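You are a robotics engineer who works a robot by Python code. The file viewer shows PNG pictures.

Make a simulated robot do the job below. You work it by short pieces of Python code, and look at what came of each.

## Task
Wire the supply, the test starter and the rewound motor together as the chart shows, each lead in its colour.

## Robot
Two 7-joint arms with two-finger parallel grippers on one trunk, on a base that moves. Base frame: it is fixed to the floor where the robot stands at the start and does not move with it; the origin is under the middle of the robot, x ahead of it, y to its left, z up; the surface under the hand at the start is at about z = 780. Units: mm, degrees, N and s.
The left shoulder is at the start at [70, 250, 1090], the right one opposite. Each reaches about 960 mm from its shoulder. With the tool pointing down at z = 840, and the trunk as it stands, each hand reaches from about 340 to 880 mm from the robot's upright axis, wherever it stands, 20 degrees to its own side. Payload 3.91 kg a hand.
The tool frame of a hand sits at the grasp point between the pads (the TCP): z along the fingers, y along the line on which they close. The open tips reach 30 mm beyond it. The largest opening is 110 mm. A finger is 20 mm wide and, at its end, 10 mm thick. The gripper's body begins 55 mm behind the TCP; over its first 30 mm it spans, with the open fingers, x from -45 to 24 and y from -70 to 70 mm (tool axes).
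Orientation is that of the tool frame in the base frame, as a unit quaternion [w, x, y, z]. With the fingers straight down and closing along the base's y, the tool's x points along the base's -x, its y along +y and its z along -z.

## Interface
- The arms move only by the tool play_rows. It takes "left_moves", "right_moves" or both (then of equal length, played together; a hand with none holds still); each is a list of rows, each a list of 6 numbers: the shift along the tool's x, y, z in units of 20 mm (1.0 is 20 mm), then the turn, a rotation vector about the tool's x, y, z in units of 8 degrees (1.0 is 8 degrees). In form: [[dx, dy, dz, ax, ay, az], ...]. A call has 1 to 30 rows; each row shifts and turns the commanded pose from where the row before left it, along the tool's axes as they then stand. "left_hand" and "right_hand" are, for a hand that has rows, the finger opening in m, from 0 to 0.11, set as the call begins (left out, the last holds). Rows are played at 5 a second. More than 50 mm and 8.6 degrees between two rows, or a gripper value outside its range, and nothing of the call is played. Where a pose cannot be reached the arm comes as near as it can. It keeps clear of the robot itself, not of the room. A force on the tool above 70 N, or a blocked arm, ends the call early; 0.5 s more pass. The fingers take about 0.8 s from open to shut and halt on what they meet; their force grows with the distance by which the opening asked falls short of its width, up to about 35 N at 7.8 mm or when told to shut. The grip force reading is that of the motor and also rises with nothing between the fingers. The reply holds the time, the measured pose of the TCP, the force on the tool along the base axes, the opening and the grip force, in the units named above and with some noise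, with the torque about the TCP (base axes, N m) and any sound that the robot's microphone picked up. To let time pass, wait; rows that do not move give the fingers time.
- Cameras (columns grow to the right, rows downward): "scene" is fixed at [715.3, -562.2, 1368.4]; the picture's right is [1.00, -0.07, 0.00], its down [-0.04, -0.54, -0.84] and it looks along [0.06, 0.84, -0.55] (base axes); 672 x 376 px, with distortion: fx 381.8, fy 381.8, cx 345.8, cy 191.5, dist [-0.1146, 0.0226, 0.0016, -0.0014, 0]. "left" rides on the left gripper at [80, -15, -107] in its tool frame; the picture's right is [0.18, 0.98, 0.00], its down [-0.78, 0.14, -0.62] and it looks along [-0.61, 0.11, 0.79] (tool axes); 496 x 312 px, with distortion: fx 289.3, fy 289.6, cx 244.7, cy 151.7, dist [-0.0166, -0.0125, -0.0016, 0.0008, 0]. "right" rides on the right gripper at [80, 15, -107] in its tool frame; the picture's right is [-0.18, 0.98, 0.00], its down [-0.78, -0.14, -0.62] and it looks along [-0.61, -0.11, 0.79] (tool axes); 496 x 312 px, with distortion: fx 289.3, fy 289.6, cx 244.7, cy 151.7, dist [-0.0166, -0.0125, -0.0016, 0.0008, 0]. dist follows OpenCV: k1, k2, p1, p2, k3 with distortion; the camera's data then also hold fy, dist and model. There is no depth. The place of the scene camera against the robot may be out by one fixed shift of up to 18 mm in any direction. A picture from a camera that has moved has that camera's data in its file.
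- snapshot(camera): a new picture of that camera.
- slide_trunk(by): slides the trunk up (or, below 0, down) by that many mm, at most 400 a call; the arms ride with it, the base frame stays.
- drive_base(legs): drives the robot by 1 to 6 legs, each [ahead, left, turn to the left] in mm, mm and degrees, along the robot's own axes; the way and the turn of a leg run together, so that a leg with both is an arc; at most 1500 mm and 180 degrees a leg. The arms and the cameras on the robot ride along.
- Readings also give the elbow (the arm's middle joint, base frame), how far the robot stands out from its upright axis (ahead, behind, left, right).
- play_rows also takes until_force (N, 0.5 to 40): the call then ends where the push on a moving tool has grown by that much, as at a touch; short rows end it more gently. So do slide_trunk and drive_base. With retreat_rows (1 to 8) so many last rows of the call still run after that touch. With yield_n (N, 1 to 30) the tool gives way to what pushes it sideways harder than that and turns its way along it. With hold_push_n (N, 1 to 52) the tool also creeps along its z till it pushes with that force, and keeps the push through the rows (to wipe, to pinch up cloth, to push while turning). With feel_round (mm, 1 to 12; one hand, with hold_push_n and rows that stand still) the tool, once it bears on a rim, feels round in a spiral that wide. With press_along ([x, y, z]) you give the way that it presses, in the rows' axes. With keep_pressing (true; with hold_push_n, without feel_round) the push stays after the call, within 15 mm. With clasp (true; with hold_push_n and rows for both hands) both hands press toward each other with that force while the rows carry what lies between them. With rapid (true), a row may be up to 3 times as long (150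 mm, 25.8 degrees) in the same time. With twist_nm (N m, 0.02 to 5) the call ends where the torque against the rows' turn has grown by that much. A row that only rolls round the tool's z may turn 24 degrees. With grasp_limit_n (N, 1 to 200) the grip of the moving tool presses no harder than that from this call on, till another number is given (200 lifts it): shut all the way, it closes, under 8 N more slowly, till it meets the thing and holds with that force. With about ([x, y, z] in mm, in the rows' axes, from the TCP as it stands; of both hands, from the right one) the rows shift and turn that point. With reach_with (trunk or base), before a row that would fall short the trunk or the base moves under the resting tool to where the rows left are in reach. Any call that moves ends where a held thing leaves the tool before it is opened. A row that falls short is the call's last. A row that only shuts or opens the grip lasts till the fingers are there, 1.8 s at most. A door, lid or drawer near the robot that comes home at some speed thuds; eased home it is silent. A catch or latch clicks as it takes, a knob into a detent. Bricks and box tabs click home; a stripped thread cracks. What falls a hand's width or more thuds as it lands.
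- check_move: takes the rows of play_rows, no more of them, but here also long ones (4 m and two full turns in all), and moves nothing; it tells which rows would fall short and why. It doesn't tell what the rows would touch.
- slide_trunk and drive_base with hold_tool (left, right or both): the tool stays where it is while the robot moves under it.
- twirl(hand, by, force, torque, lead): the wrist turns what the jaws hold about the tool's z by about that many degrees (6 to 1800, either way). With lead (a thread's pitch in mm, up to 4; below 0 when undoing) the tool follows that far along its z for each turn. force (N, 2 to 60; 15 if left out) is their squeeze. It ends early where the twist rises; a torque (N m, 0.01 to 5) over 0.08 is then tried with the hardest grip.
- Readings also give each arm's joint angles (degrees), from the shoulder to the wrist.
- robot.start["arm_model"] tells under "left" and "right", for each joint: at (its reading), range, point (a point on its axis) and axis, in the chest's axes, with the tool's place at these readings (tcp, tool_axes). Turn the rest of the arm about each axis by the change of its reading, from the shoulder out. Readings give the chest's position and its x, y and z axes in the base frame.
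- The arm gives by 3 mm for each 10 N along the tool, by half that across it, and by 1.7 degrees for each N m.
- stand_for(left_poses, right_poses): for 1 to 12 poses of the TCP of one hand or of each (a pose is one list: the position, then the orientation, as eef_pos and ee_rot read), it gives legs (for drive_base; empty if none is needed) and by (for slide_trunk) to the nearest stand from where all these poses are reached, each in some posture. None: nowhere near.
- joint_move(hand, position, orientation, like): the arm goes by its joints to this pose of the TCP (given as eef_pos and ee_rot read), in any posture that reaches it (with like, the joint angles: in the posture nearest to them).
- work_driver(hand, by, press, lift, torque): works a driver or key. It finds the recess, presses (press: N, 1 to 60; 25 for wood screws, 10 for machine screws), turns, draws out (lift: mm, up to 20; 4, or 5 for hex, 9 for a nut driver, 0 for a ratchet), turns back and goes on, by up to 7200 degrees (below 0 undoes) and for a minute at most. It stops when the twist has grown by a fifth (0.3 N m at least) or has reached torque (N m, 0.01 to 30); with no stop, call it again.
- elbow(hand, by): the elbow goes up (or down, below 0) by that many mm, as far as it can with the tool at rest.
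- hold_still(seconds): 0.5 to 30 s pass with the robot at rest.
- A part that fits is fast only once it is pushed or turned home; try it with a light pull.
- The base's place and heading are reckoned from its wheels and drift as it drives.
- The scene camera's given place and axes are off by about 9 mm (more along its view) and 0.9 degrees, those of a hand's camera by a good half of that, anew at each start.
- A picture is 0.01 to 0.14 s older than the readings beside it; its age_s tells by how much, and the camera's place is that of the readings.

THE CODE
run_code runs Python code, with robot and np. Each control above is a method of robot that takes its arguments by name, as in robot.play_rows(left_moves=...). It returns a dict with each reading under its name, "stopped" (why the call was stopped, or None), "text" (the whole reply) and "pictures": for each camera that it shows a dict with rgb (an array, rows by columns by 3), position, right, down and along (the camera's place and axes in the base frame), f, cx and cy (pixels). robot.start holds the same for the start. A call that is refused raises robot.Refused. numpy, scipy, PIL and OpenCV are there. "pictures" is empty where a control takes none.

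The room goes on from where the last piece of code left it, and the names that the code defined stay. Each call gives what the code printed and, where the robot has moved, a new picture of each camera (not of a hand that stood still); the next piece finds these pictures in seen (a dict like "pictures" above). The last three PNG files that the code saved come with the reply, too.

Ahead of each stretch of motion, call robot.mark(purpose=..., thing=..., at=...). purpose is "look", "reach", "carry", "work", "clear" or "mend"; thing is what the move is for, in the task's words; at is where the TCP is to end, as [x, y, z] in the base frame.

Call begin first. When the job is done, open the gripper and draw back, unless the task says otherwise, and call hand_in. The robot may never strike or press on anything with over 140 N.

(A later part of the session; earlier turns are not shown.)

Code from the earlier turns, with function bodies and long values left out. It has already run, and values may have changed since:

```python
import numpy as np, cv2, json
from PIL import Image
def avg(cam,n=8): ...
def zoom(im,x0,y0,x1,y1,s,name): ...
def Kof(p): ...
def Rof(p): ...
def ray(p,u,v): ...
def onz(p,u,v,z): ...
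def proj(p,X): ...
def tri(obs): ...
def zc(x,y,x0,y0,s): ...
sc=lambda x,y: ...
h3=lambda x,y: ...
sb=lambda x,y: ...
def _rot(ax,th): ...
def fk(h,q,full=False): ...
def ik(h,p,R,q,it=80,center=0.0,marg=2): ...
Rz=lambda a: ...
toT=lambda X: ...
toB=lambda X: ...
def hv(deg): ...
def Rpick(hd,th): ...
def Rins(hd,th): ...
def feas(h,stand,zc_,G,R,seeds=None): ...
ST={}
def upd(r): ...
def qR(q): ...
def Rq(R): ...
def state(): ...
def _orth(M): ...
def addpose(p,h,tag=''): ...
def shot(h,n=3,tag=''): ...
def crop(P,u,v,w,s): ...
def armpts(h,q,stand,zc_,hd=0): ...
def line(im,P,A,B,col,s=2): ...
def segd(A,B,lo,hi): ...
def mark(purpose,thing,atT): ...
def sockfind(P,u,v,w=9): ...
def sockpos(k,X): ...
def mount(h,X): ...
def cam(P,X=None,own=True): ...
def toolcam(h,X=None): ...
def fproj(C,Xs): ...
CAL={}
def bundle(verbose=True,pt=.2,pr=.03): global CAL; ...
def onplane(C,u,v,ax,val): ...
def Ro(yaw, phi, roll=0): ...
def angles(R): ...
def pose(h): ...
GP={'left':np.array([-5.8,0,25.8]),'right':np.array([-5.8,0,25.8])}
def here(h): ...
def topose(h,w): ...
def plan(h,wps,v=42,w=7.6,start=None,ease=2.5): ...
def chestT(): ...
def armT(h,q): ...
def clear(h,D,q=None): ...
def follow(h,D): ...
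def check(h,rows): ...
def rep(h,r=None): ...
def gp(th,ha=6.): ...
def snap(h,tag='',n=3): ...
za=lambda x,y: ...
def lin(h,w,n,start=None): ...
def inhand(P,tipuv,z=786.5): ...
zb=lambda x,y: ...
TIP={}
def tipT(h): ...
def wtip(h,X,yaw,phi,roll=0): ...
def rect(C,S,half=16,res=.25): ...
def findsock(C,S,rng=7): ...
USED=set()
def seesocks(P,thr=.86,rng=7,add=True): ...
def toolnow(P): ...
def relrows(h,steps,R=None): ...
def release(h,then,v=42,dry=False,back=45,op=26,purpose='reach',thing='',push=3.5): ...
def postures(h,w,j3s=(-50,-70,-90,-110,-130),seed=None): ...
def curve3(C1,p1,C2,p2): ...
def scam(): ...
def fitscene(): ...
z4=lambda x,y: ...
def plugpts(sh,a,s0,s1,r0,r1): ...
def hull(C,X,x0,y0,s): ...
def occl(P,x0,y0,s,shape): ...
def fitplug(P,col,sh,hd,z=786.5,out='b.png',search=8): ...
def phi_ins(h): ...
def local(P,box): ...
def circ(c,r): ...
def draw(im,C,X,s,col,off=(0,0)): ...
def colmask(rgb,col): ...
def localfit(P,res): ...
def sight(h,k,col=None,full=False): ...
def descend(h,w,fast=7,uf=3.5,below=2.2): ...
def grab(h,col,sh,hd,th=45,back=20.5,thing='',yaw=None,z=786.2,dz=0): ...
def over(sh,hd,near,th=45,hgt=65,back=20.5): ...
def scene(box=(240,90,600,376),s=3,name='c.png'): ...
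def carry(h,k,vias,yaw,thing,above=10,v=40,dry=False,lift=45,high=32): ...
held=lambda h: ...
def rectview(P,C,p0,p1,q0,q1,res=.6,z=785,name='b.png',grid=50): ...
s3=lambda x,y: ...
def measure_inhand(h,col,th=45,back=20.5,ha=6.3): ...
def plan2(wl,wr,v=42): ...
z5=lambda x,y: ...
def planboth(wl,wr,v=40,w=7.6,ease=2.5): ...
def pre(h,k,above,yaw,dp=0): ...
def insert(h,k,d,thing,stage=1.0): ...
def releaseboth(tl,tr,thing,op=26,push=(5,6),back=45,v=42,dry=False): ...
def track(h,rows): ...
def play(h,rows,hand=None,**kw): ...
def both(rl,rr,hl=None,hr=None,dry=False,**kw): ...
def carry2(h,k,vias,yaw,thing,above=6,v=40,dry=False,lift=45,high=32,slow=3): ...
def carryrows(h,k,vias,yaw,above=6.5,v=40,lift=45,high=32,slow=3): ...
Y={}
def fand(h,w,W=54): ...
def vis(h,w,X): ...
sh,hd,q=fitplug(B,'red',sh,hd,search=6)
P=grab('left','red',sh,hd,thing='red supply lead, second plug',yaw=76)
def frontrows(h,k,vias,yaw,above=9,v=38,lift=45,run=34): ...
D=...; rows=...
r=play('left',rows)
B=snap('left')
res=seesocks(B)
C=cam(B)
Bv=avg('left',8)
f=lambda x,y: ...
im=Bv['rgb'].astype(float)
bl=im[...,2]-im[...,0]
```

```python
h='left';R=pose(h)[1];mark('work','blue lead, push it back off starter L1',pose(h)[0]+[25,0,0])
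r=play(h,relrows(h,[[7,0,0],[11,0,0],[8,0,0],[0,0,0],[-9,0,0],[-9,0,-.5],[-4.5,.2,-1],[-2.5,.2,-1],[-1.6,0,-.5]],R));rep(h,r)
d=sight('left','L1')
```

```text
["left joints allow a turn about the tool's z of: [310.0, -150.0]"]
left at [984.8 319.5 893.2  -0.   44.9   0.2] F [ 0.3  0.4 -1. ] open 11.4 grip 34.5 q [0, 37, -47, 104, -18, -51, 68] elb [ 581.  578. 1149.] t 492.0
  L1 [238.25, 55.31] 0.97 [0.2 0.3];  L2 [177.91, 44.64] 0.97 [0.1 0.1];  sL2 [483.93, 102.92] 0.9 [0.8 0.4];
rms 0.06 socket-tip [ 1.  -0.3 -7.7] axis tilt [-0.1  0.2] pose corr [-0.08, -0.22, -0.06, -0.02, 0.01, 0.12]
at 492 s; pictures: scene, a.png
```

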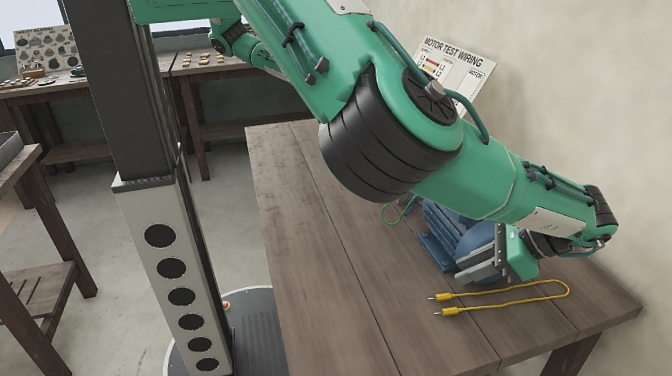

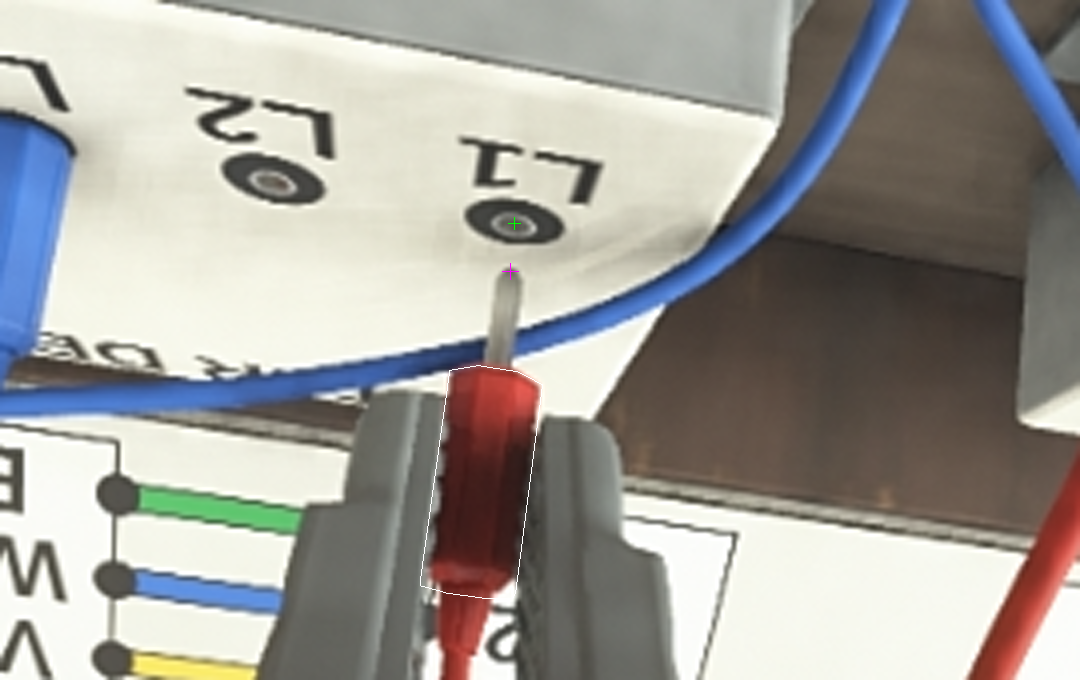

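```python
B2_=snap('left');res=seesocks(B2_);localfit(B2_,res);C2=cam(B2_)
for xy in((760,222),(720,252),(690,276),(620,308),(505,345),(300,384),(100,402)):
    print(xy,[onz(C2,*f(*xy),z).round(0).tolist() for z in(851,853,857,862,867,872,880,886)])
print('box edge',[onz(C2,*f(*xy),848).round(1).tolist() for xy in((778,120),(722,228),(665,308),(595,415))])
print('dark',onz(C2,*f(690,237),848),onz(C,*f(705,212),848))
```

```text
L1 [238.25, 55.31] 0.97 [0.2 0.3];  L2 [177.91, 44.64] 0.97 [0.1 0.1];  sL2 [483.94, 102.92] 0.89 [0.8 0.4];
(760, 222) [[969.0, 350.0, 851.0], [966.0, 349.0, 853.0], [958.0, 347.0, 857.0], [948.0, 344.0, 862.0], [939.0, 342.0, 867.0], [929.0, 339.0, 872.0], [914.0, 335.0, 880.0], [902.0, 332.0, 886.0]]
(720, 252) [[980.0, 348.0, 851.0], [976.0, 347.0, 853.0], [968.0, 345.0, 857.0], [957.0, 342.0, 862.0], [947.0, 340.0, 867.0], [937.0, 337.0, 872.0], [920.0, 333.0, 880.0], [908.0, 330.0, 886.0]]
(690, 276) [[989.0, 346.0, 851.0], [985.0, 345.0, 853.0], [976.0, 343.0, 857.0], [965.0, 341.0, 862.0], [954.0, 338.0, 867.0], [943.0, 336.0, 872.0], [926.0, 332.0, 880.0], [913.0, 329.0, 886.0]]
(620, 308) [[1006.0, 339.0, 851.0], [1001.0, 338.0, 853.0], [991.0, 336.0, 857.0], [979.0, 334.0, 862.0], [967.0, 333.0, 867.0], [955.0, 331.0, 872.0], [936.0, 328.0, 880.0], [921.0, 325.0, 886.0]]
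(505, 345) [[1031.0, 322.0, 851.0], [1026.0, 322.0, 853.0], [1015.0, 321.0, 857.0], [1001.0, 321.0, 862.0], [987.0, 320.0, 867.0], [973.0, 319.0, 872.0], [951.0, 318.0, 880.0], [935.0, 317.0, 886.0]]
(300, 384) [[1075.0, 282.0, 851.0], [1068.0, 283.0, 853.0], [1055.0, 285.0, 857.0], [1038.0, 286.0, 862.0], [1022.0, 288.0, 867.0], [1005.0, 290.0, 872.0], [978.0, 294.0, 880.0], [958.0, 296.0, 886.0]]
(100, 402) [[1117.0, 230.0, 851.0], [1109.0, 232.0, 853.0], [1093.0, 237.0, 857.0], [1074.0, 242.0, 862.0], [1054.0, 248.0, 867.0], [1034.0, 253.0, 872.0], [1003.0, 262.0, 880.0], [979.0, 269.0, 886.0]]
box edge [[950.7, 345.9, 848.0], [978.8, 347.5, 848.0], [1009.6, 346.7, 848.0], [1073.6, 346.5, 848.0]]
dark [983.2 344.  848. ] [980.3 344.  848. ]
at 492 s; pictures: none, as the robot has not moved
```

```python
mark('work','red plug into starter L1',pose(h)[0]+d+[0,0,-16])
r=play(h,relrows(h,[[.5,-.2,-2.5],[.3,-.1,-2.7]]+[[0,0,-2.6]]*4,R),until_force=6.5);rep(h,r)
d=sight(h,'L1')
```

```text
["left joints allow a turn about the tool's z of: [310.0, -150.0]", "stopped in row 5 (left hand): the force on the tool changed by as much as was asked; the commanded pose now lies on the row's line, as far along as the tool got"]
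left at [984.6 319.7 885.6  -0.   44.7   0.1] F [-1.3 -0.7  0.2] open 11.4 grip 35.7 q [0, 36, -47, 102, -18, -50, 68] elb [ 578.  569. 1147.] t 493.6
  L1 [237.11, 69.81] 0.93 [2.4 1. ];  L2 [176.65, 59.42] 0.99 [2.4 0.5];  sL2 [483.74, 114.25] 0.9 [1.9 2.3];
rms 0.05 socket-tip [1.7 0.2 0.6] axis tilt [-0.3  0.1] pose corr [-0.44, -0.94, -0.81, 0.07, 0.01, 0.04]
at 494 s; pictures: scene, left, a.png
```

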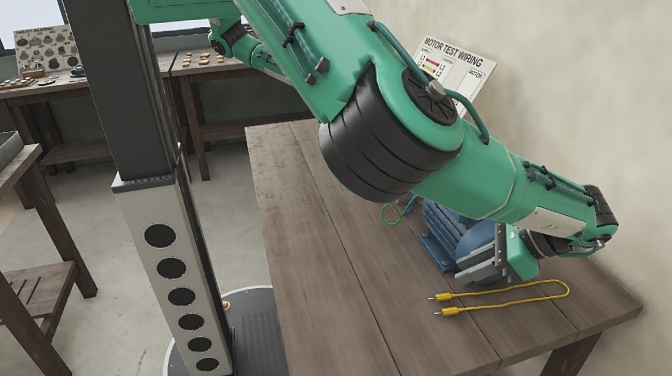

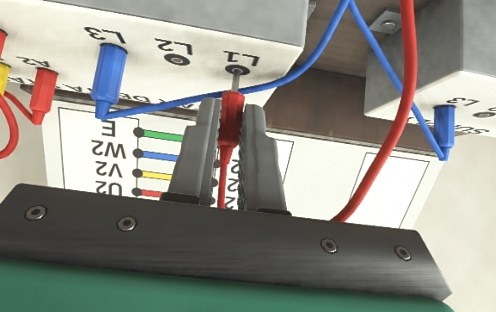

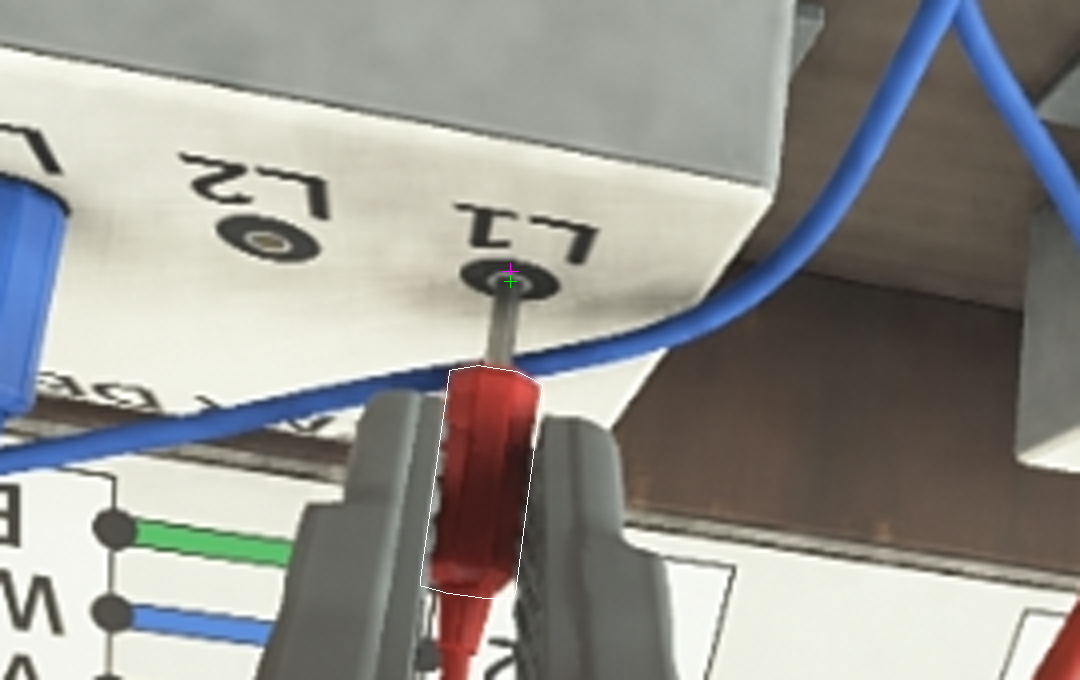

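```python
mark('mend','blue lead, sweep it off starter L1 and L2',pose(h)[0]+[-62,6,5])
st=[[0,0,10],[1,0,11],[5,0,7],[6,0,-1],[0,1,-13],[-4,1,-8],[-16,2,0],[-22,2,0],[-22,0,0],[-10,0,-1]]
r=play(h,relrows(h,st,R));rep(h,r)
B=snap('left');print(tipT(h))
```

```text
["left joints allow a turn about the tool's z of: [310.0, -160.0]"]
left at [921.5 326.3 892.    0.   44.8   0.3] F [-0.8 -0.1  0.2] open 11.4 grip 35.0 q [-9, 40, -46, 109, -24, -51, 72] elb [ 535.  591. 1155.] t 496.0
[921.2 326.1 856. ]
at 496 s; pictures: scene, left
```

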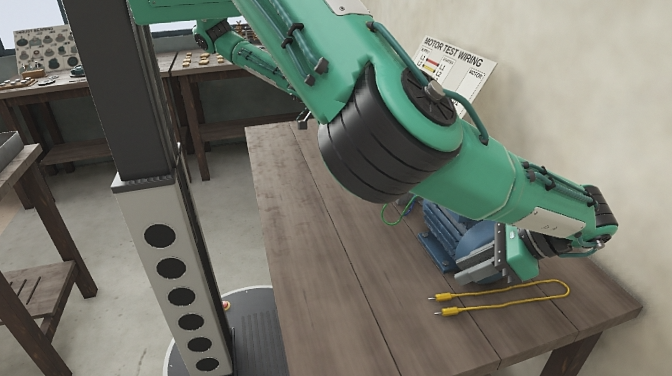

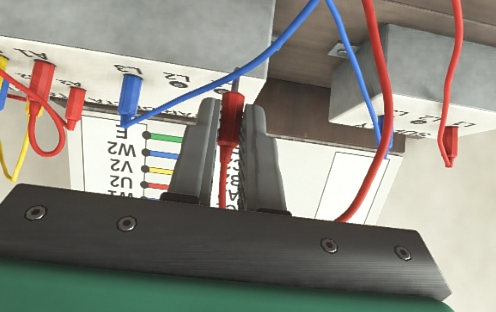

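```python
st=[[-6,0,-7],[-13,0,-6],[-8,0,-1],[0,0,0],[2,0,14],[6,-1,18],[18,-2,12],[26,-2,-2],[24,-1,-10],[10,-1,-7],[4,0,-4],[2,0,-3],[.5,0,-2.2]]
print(tipT(h)+np.sum(st,0),sockpos('L1',CAL))
mark('mend','red lead to starter L1',pose(h)[0]+np.sum(st,0))
r=play(h,relrows(h,st,R));rep(h,r)
d=sight(h,'L1')
```

```text
[986.7 319.1 857.8] [985.5 318.8 849.4]
   ["left joints allow a turn about the tool's z of: [310.0, -150.0]"]
left at [988.7 318.6 891.7   0.   44.9   0.2] F [-0.7 -0.4  0.2] open 11.4 grip 35.1 q [0, 36, -46, 103, -17, -50, 66] elb [ 580.  569. 1143.] t 499.1
  L2 [177.62, 43.42] 0.97 [-0.4 -0.2];  sL2 [490.61, 103.28] 0.73 [-0.3  0.4];
rms 0.0 socket-tip [-3.1  0.1 -6.5] axis tilt [-0.1  0.2] pose corr [0.12, 0.29, 0.15, 0.01, -0.0, 0.0]
at 499 s; pictures: scene, left, a.png
```

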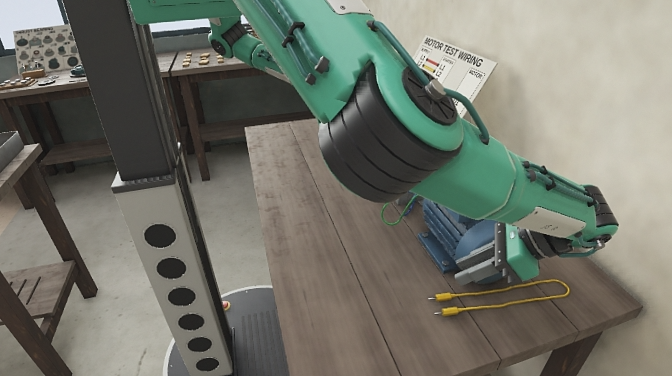

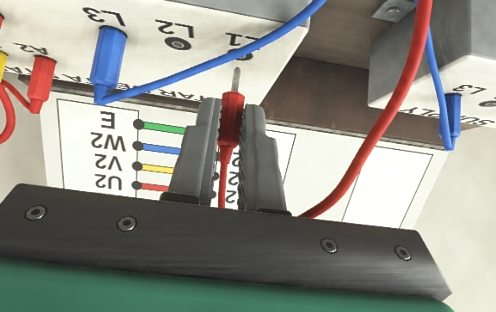

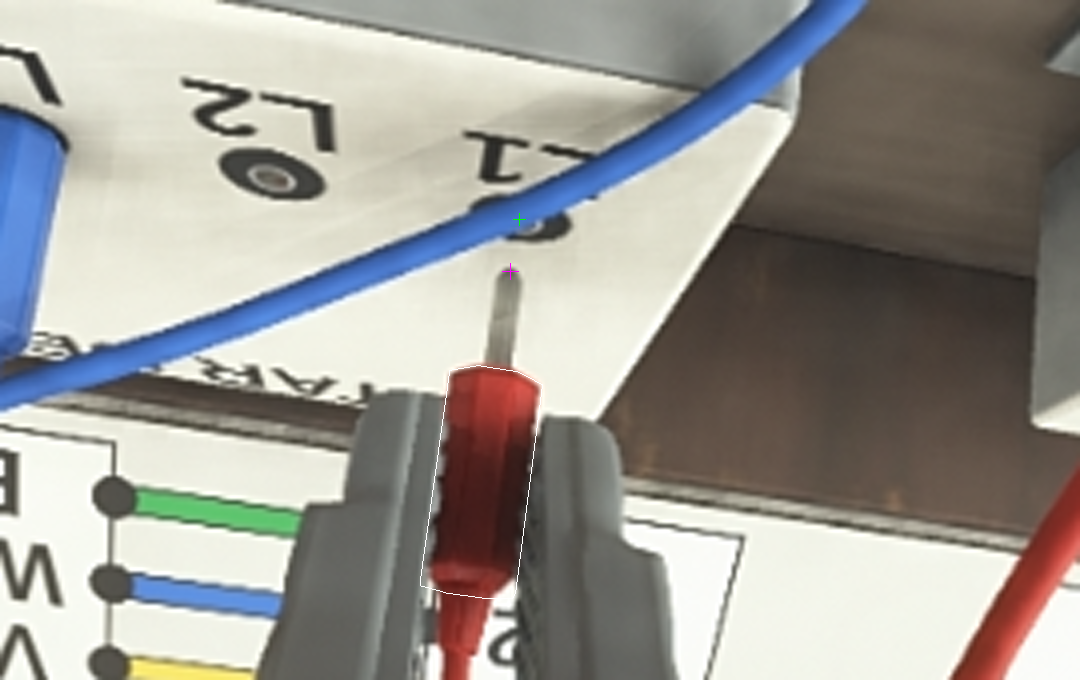

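```python
TIP[h]=TIP[h]+pose(h)[1].T@np.array([-.5,0,.3])
ok=insert('left','L1',(d+[.5,0,-.3])*[.7,.7,1],'red plug into starter L1',stage=.5)
```

```text
L2 [177.58, 49.6] 0.98 [ 0.9 -0.5];  sL2 [489.68, 107.92] 0.73 [2.1 2.8];
rms 0.01 socket-tip [-1.2  0.4 -4. ] axis tilt [-0.1  0.2] pose corr [-0.1, 0.33, -0.34, 0.01, 0.01, 0.0]
 started [ 0.5 -0.1  1.1] F [0.4 0.1 1.4] True
  L2 [176.02, 55.09] 0.98 [ 1.2 -0.7];  sL2 [485.93, 110.88] 0.78 [1.7 0.2];
rms 0.01 socket-tip [-0.5 -0.1 -1. ] axis tilt [0.1 0.2] pose corr [-0.11, 0.46, -0.44, 0.02, 0.01, 0.0]
   ["left joints allow a turn about the tool's z of: [310.0, -150.0]", "stopped in row 4 (left hand): the force on the tool changed by as much as was asked; the commanded pose now lies on the row's line, as far along as the tool got"]
left at [986.6 318.6 886.6  -0.   45.1   0.2] F [0.4 0.1 1.4] open 11.4 grip 35.1 q [-1, 36, -46, 102, -19, -49, 67] elb [ 575.  567. 1142.] t 501.1
at 501 s; pictures: scene, left, a.png
```

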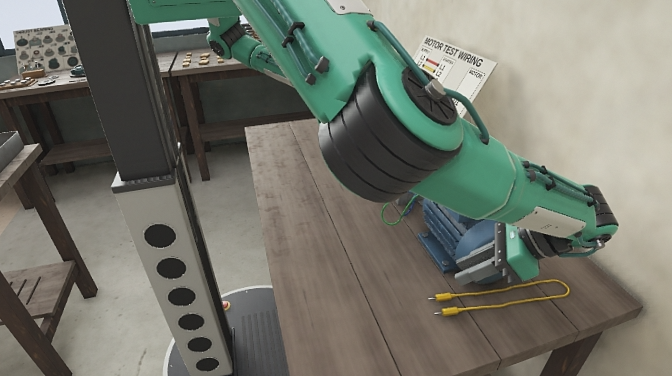

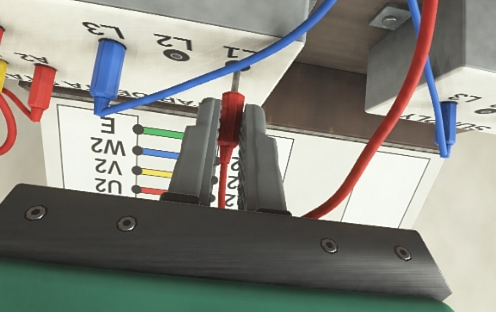

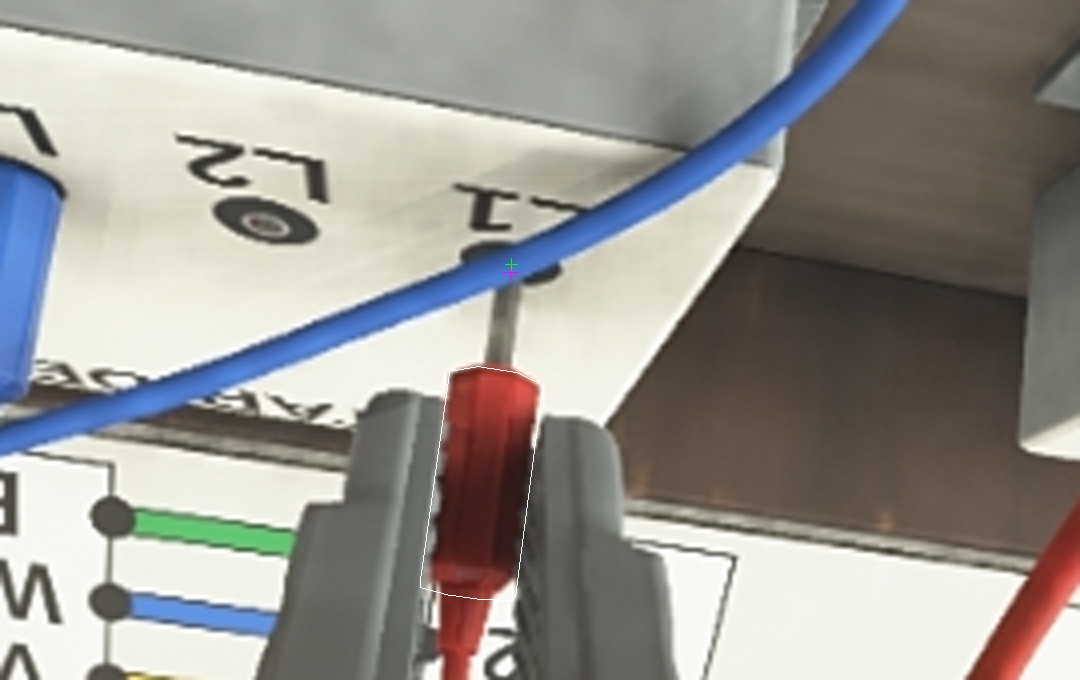

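```python
mark('mend','red plug into starter L1',pose(h)[0]+[-2.4,0,-16])
z0=here(h)[2];r=play(h,relrows(h,[[-.8,0,0],[-.8,0,0],[-.7,0,0]]+[[0,0,-2.3]]*3,R),until_force=6.5);rep(h,r)
d=sight(h,'L1')
```

```text
["left joints allow a turn about the tool's z of: [310.0, -150.0]"]
left at [982.7 318.9 879.8  -0.1  45.5   0.1] F [ 1.7 -2.4  2.4] open 11.4 grip 35.5 q [-2, 35, -45, 101, -20, -48, 68] elb [ 572.  565. 1140.] t 502.8
  L2 [174.98, 68.43] 0.97 [ 0.1 -0.2];  sL2 [482.96, 120.73] 0.93 [0.9 1. ];
rms 0.01 socket-tip [ 2.9 -0.   5.4] axis tilt [0.4 0.1] pose corr [0.18, 0.22, -0.14, -0.07, 0.01, 0.01]
at 503 s; pictures: scene, left, a.png
```

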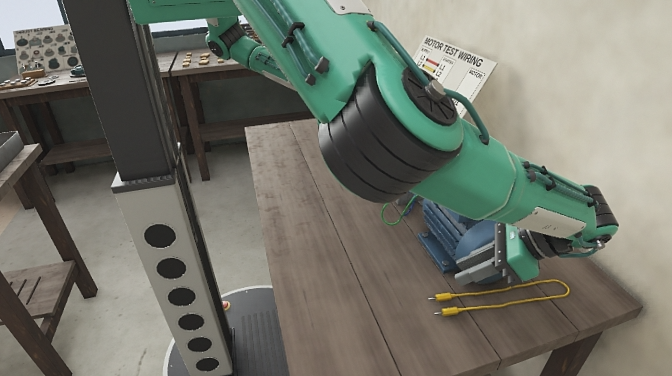

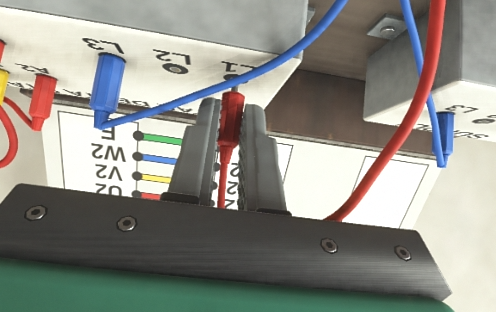

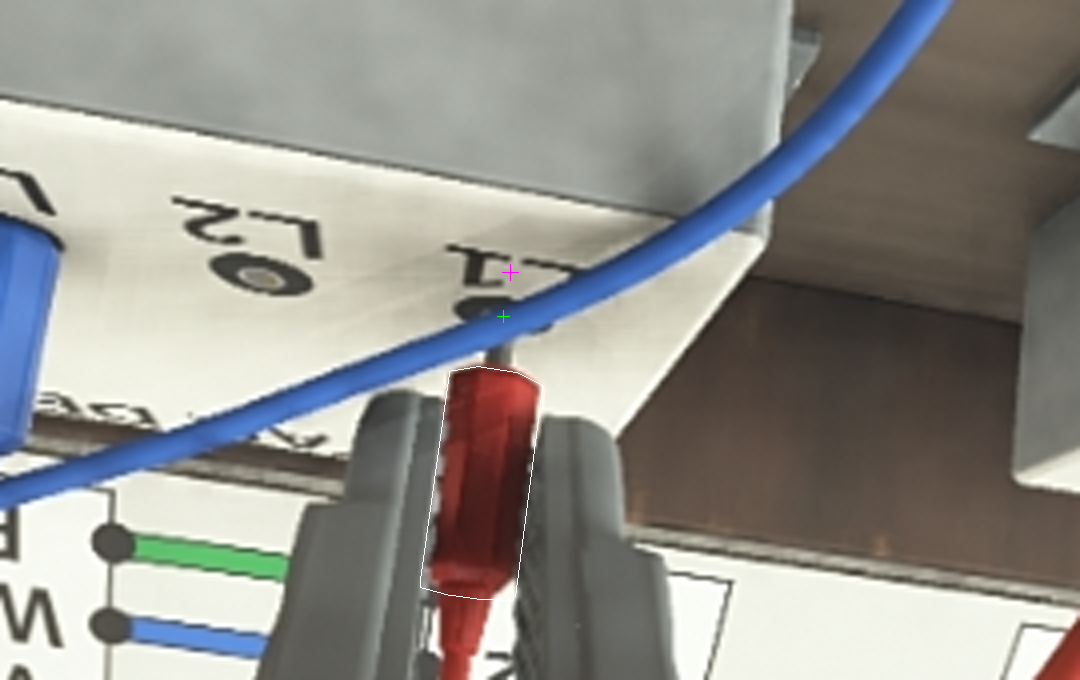

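```python
mark('work','red plug into starter L1',pose(h)[0]+[0,0,-10])
r=play(h,relrows(h,[[.2,0,-3.2]]*5,R),until_force=27);rep(h,r);USED.add('L1');d=sight(h,'L1')
```

```text
["left joints allow a turn about the tool's z of: [310.0, -150.0]", 'heard: snap']
left at [982.9 319.6 869.8   0.1  45.6   0.2] F [-2.8  0.2 15.8] open 11.4 grip 35.0 q [-2, 34, -45, 99, -21, -47, 68] elb [ 573.  560. 1137.] t 504.2
  L2 [172.52, 84.17] 0.97 [-2.5  1. ];  sL2 [482.56, 132.1] 0.89 [-2.4 -1.6];
rms 0.01 socket-tip [ 2.6  0.  14.6] axis tilt [0.6 0.2] pose corr [0.19, -0.64, 0.71, -0.0, -0.02, -0.02]
at 504 s; pictures: scene, left, a.png
```

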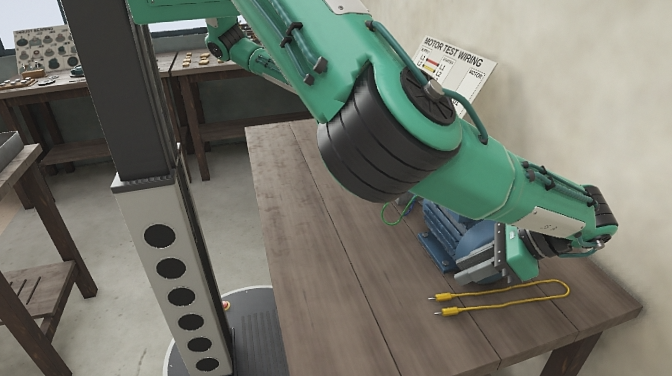

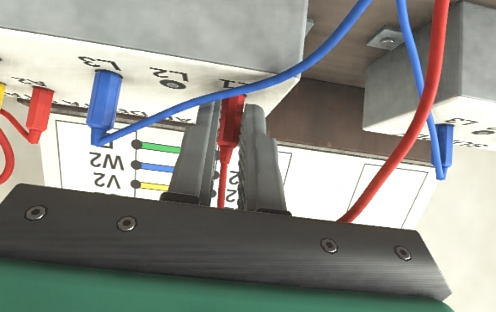

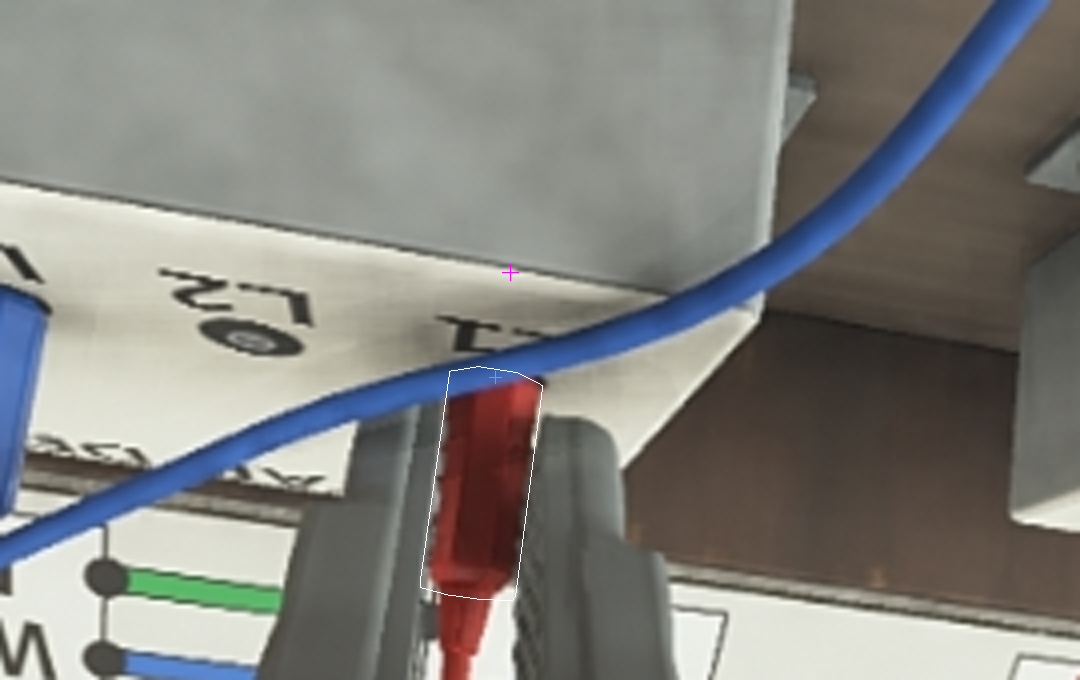

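```python
r=release('left',[[880,385,975,15,20],[760,455,930,35,-22]],push=4.5,op=23,purpose='clear',thing=('red plug in starter L1','left hand, make room for the right'))
A=snap('right');Yo=fitplug(A,'yellow',*Y['outer'],search=3,out='b.png')
Av=avg('right',5);C=cam(A);im=cv2.resize(Av['rgb'][0:200,200:496],None,fx=4,fy=4,interpolation=cv2.INTER_CUBIC)
for qq,col in((-283,(255,0,0)),(-273,(0,255,0))):
    th=np.radians(np.arange(0,360,3));X=np.c_[1021+66*np.cos(th),np.full(len(th),qq),849+66*np.sin(th)]
    for u in fproj(C,X):cv2.circle(im,tuple(int(x) for x in (u-[200,0]+.5)*4),1,col,-1)
Image.fromarray(im).save('a.png')
```

```text
14 {} ([-17.0, 58.0, -21.0, 113.0, 64.0, -81.0, 63.0], np.float64(0.0), 'forearm-motor', 412) every row is in reach
   ["left joints allow a turn about the tool's z of: [240.0, -140.0]"]
left at [759.4 452.6 927.2  35.  -22.6  -0. ] F [ 0.6 -0.  -0.5] open 23.5 grip 0.0 q [-16, 57, -22, 113, 63, -81, 63] elb [ 524.  676. 1254.] t 509.1
plug shoulder [ 885.9 -313.5  786.5] heading 171.2 fit 0.86
at 509 s; pictures: scene, left, b.png, a.png
```

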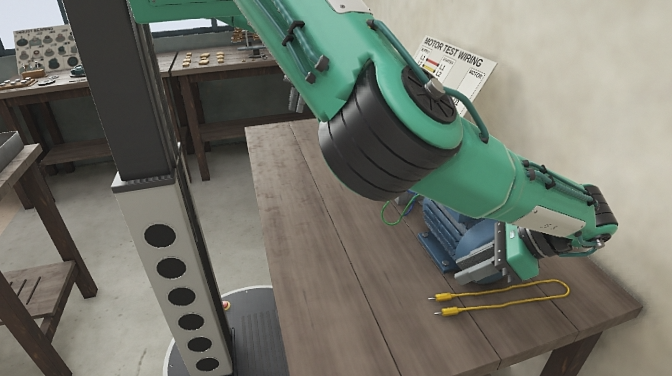

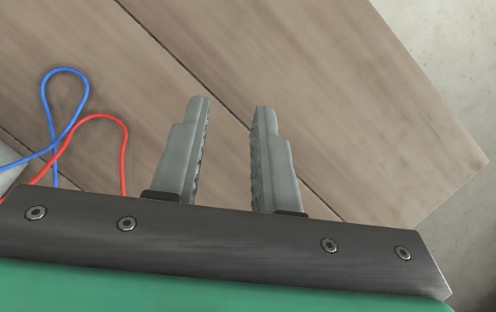

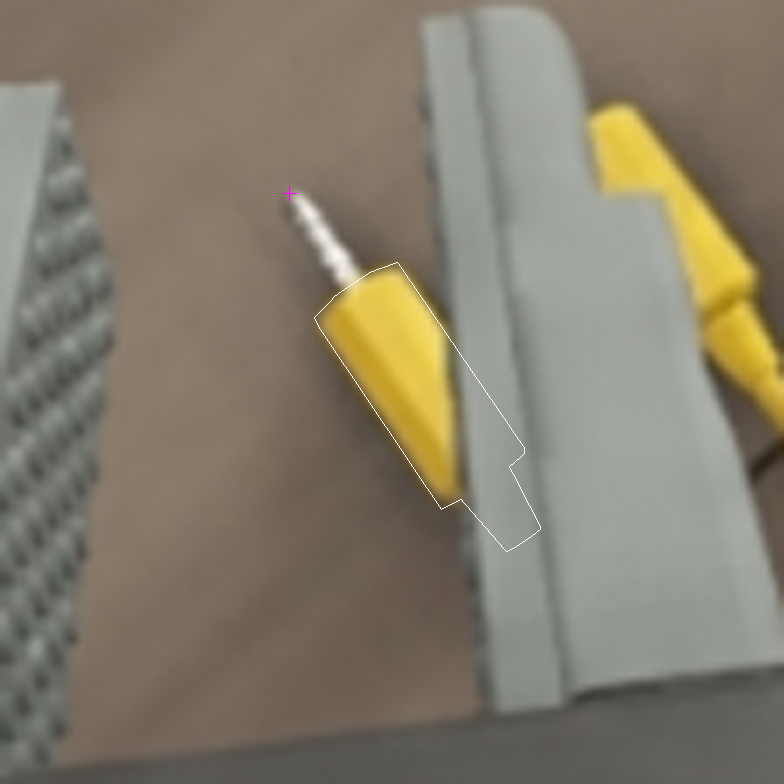

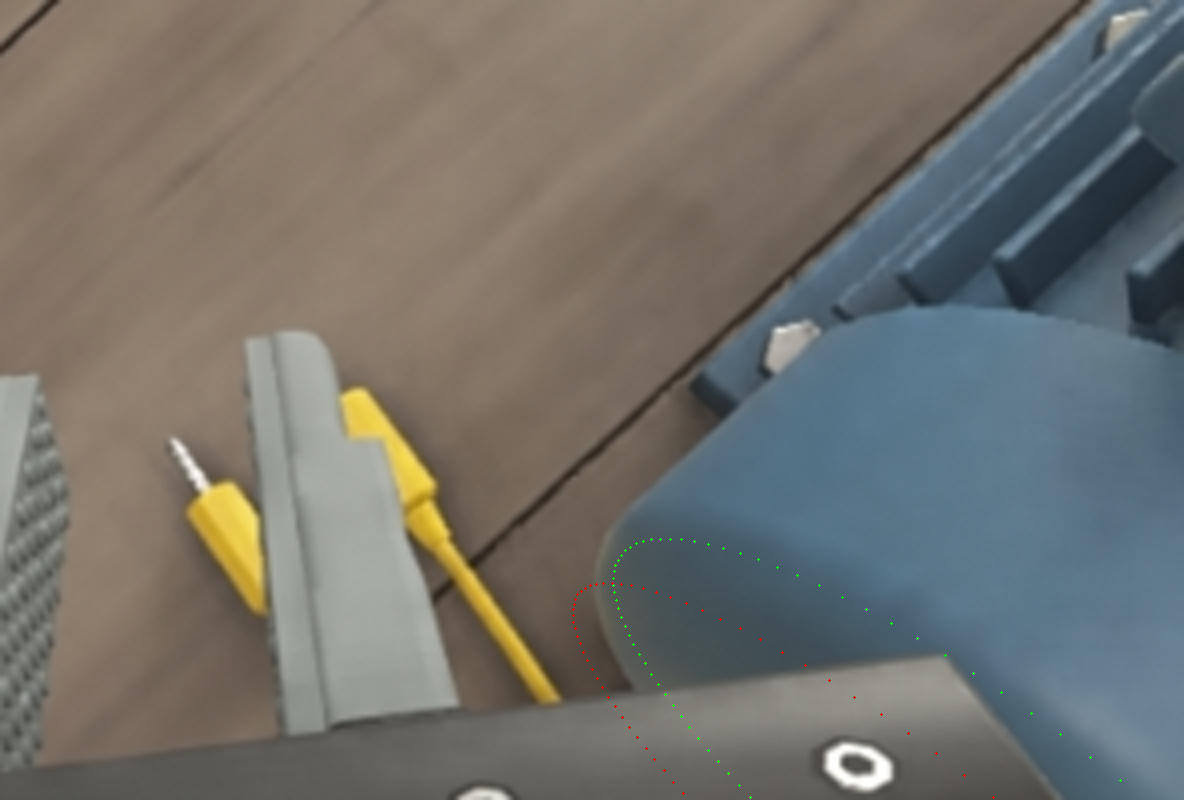

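```python
h='right';sh,hd=Yo[:2];GP[h]=gp(45,6.2)
g=np.r_[(sh-20.5*hv(hd))[:2]+[-.5,-1],786.2,-33,-45,0];print(g,fand(h,g)+4)
rows,D=plan(h,[g+[0,-1,24,0,0,0]],v=22);print(follow(h,D),check(h,rows))
mark('reach','yellow supply lead, first plug',topose(h,g)[0]);r=play(h,rows,hand=32);rep(h,r)
A=snap(h);sh,hd,q=fitplug(A,'yellow',sh,hd,search=2);S=scene((410,200,600,340),5)
```

```text
[ 905.7 -317.6  786.2  -33.   -45.     0. ] 11.5
([31.0, 35.0, -54.0, 40.0, 83.0, -94.0, 25.0], np.float64(0.0), 'forearm-motor', 182) every row is in reach
   ["right joints allow a turn about the tool's z of: [140.0, -190.0]"]
right at [ 904.2 -320.4  809.7  -33.3  -45.2    0. ] F [-0.7 -0.2 -0.3] open 31.9 grip 0.1 q [30, 35, -53, 41, 83, -94, 25] elb [ 733. -374. 1190.] t 510.8
plug shoulder [ 886.5 -315.   786.5] heading 172.4 fit 0.95
at 511 s; pictures: scene, right, b.png, c.png
```

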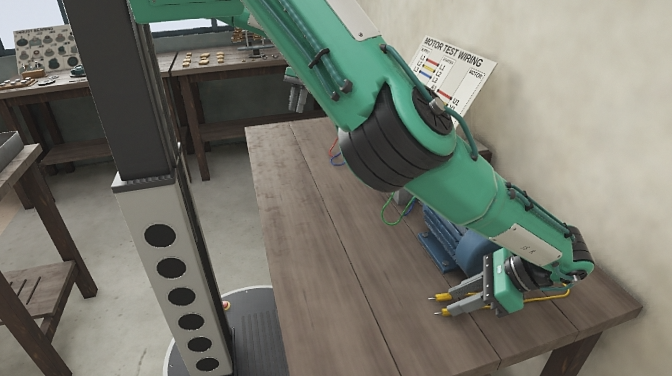

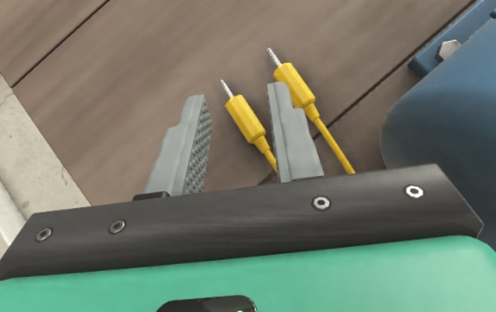

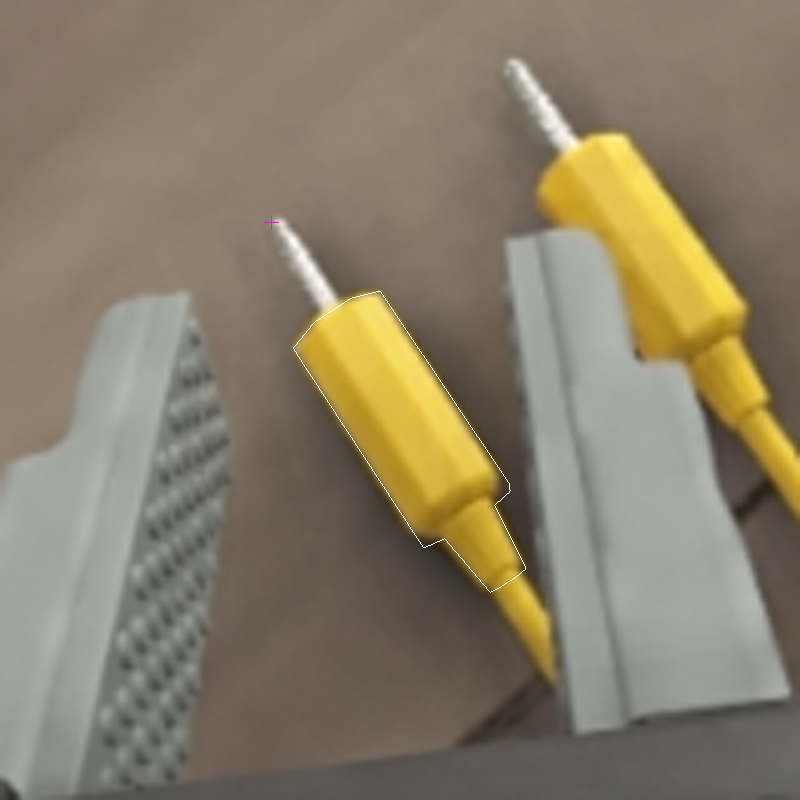

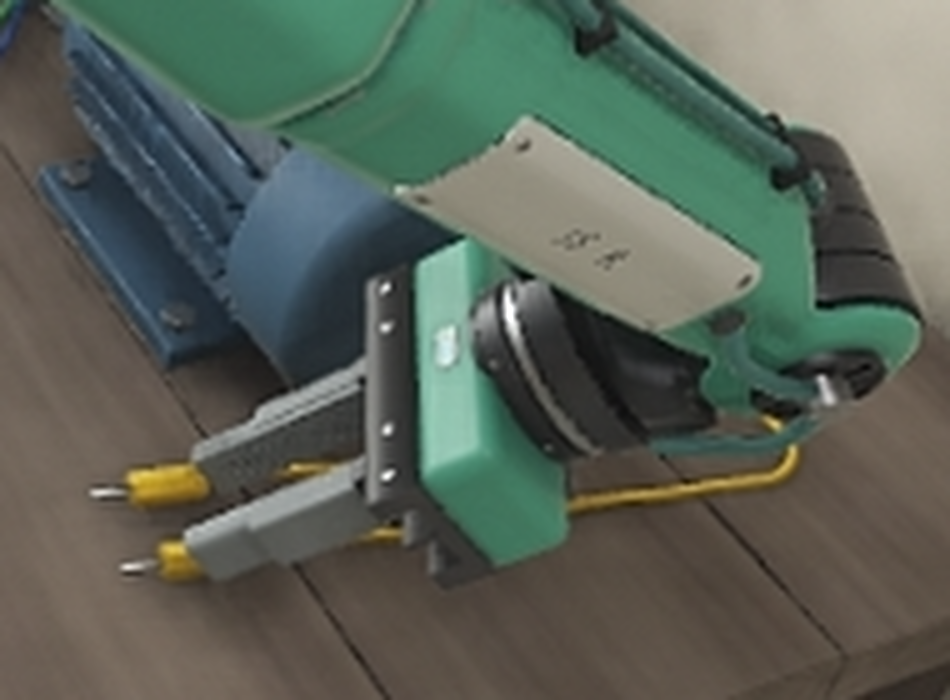

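```python
g=np.r_[(sh-20.5*hv(hd))[:2]+[-.3,-.6],786.2,-33,-45,0]
rows,D=lin(h,g+[0,0,15,0,0,0],1);r2,D2=lin(h,g-[0,0,2.4,0,0,0],6,start=D[-1])
r=play(h,rows+r2,until_force=3.5);print(r['stopped'],here(h))
if here(h)[2]<789.2:
    r=play(h,[[0]*6]*4,hand=0);rep(h,r);P=measure_inhand(h,'yellow')
```

```text
stopped in row 7 (right hand): the force on the tool changed by as much as was asked; the commanded pose now lies on the row's line, as far along as the tool got [ 907.1 -315.3  786.6  -32.8  -44.8   -0.3]
   ["right joints allow a turn about the tool's z of: [150.0, -190.0]"]
right at [ 906.8 -315.5  786.7  -32.8  -44.8   -0.3] F [ 0.9 -0.9  1.1] open 11.5 grip 35.2 q [32, 31, -53, 32, 81, -92, 21] elb [ 752. -346. 1182.] t 514.3
plug shoulder [ 887.3 -301.8  786.8] heading 144.7 fit 0.94
tip in tool [22.7  1.6 53.6] nominal [20.2  0.  51.4] axis [0.709, 0.042, 0.704] opening 11.5
at 514 s; pictures: scene, right, b.png
```

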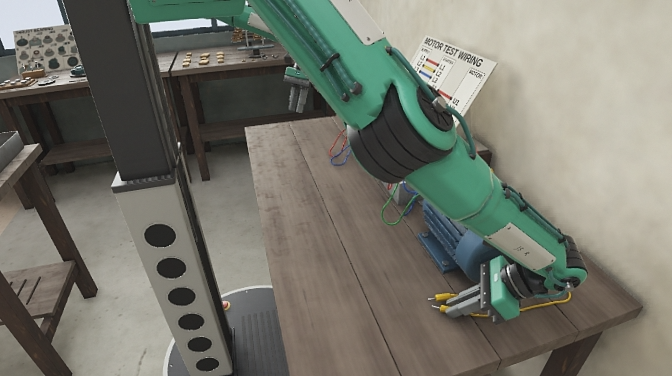

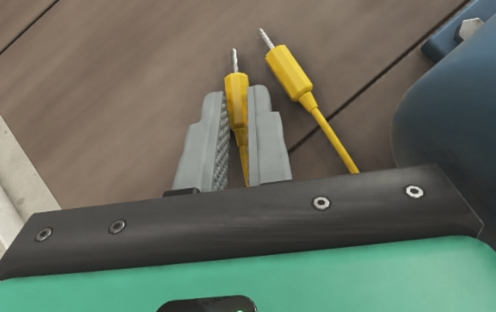

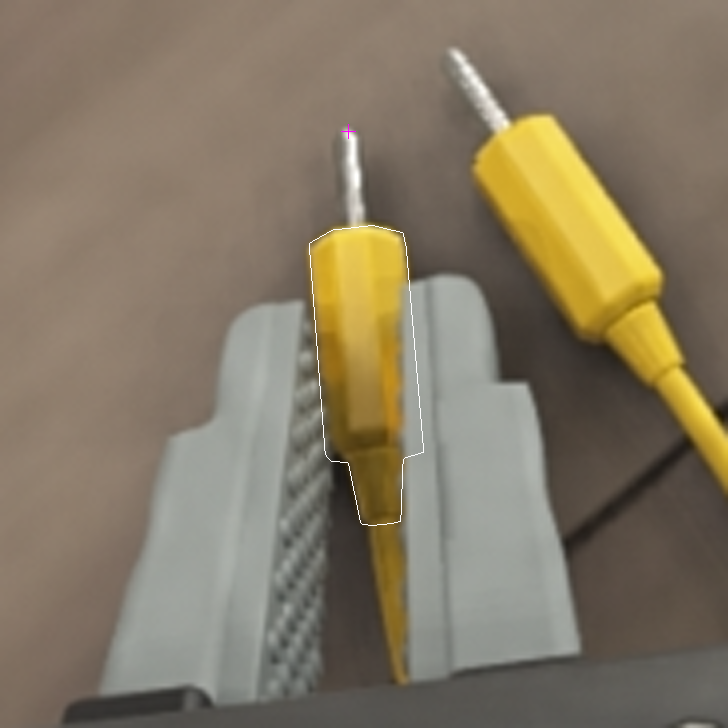

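```python
TIP[h][1]=1.5;w=here(h)
vias=[w+[-18,-4,28,0,0,0],[800,-335,850,-25,-42],[670,-315,865,-15,-32],[670,-150,880,-10,-27],[730,80,900,-2,-10],[870,255,935,4,28]]
rows,D=carryrows(h,'L2',vias,5,lift=0,above=8,high=34);print(check(h,rows[:30]));print([float(fand(h,x)+4) for x in D[:6]])
q_=np.array(ST[h+'_joint angles']);o,Ac=chestT();EL=[]
for x in D:
    p_,R_=topose(h,x);q_,e_=ik(h,Ac.T@(p_-o),Ac.T@R_,q_,it=25);EL.append(armT(h,q_)[3])
print(np.round(EL[::3]).tolist())
```

```text
right 32 {'motorbody': 4, 'table': 35} ([31.0, -8.0, -88.0, 69.0, -15.0, -72.0, 87.0], np.float64(0.0), 'forearm-motor', 171)
every row is in reach
[8.7, 11.2, 25.9, 45.3, 65.7, 92.7]
[[756.0, -345.0, 1186.0], [674.0, -431.0, 1211.0], [593.0, -492.0, 1264.0], [563.0, -505.0, 1284.0], [575.0, -459.0, 1216.0], [601.0, -380.0, 1149.0], [641.0, -283.0, 1107.0], [685.0, -190.0, 1099.0], [727.0, -122.0, 1116.0], [768.0, -92.0, 1142.0], [760.0, -84.0, 1139.0], [758.0, -82.0, 1138.0]]
at 514 s; pictures: scene
```

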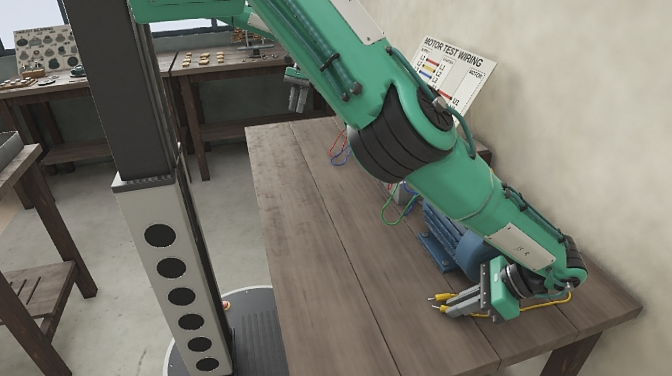

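```python
rows,D=plan(h,[w+[-18,-4,28,0,0,0],[800,-335,850,-25,-42],[675,-310,865,-15,-32],[668,-140,880,-10,-27]],v=38);print(len(rows),check(h,rows))
mark('carry','yellow lead to starter L2',topose(h,D[-1])[0]);r=play(h,rows);rep(h,r)
```

```text
14 every row is in reach
   ["right joints allow a turn about the tool's z of: [170.0, -250.0]"]
right at [ 667.2 -141.1  879.2   -9.9  -26.9    0.1] F [-0.5  0.3  0.2] open 11.4 grip 35.1 q [2, 50, -59, 114, 51, -82, 63] elb [ 573. -450. 1206.] t 517.7
at 518 s; pictures: scene, right
```

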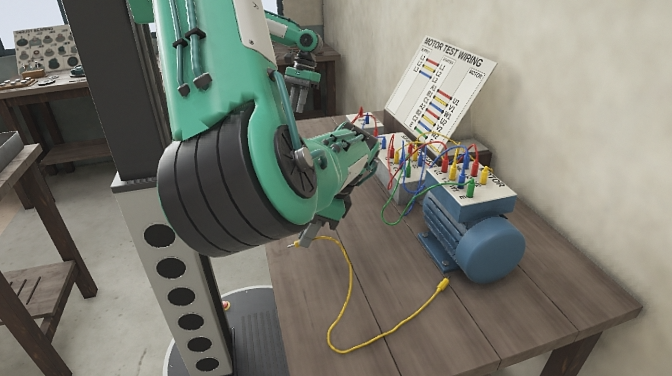

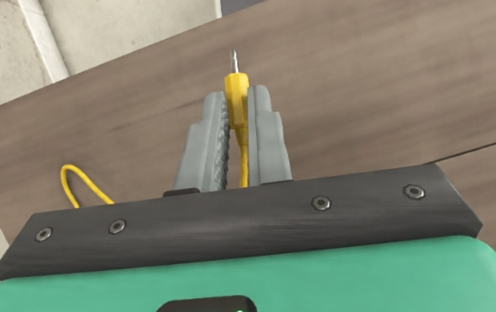

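```python
rows,D=carryrows(h,'L2',[[705,100,890,-3,-20],[800,250,920,3,5],[900,280,935,5,32]],5,lift=0,above=8,high=34);t_=check(h,rows[:30]);print(t_)
if 'every row' in t_:
    mark('carry','yellow lead to starter L2',topose(h,D[-1])[0]);r=play(h,rows);rep(h,r)
    d=sight(h,'L2');S=scene((270,130,510,330),4)
```

```text
right 23 {} ([32.0, -8.0, -90.0, 69.0, -13.0, -73.0, 89.0], np.float64(0.0), 'forearm-motor', 226)
every row is in reach
   ["right joints allow a turn about the tool's z of: [40.0, -170.0]"]
right at [985.7 281.8 897.5   5.2  45.2  -0.1] F [ 0.4 -0.6 -0.7] open 11.4 grip 34.8 q [32, -7, -90, 68, -14, -72, 90] elb [ 763.  -86. 1141.] t 523.1
  L2 [232.6, 34.51] 0.98 [-0.  -1.1];
rms 0.02 socket-tip [-0.1  0.4 -8.3] axis tilt [ 0.1 -0. ] pose corr [0.01, 1.08, 0.01, 0.03, -0.0, 0.01]
at 523 s; pictures: scene, right, a.png, c.png
```

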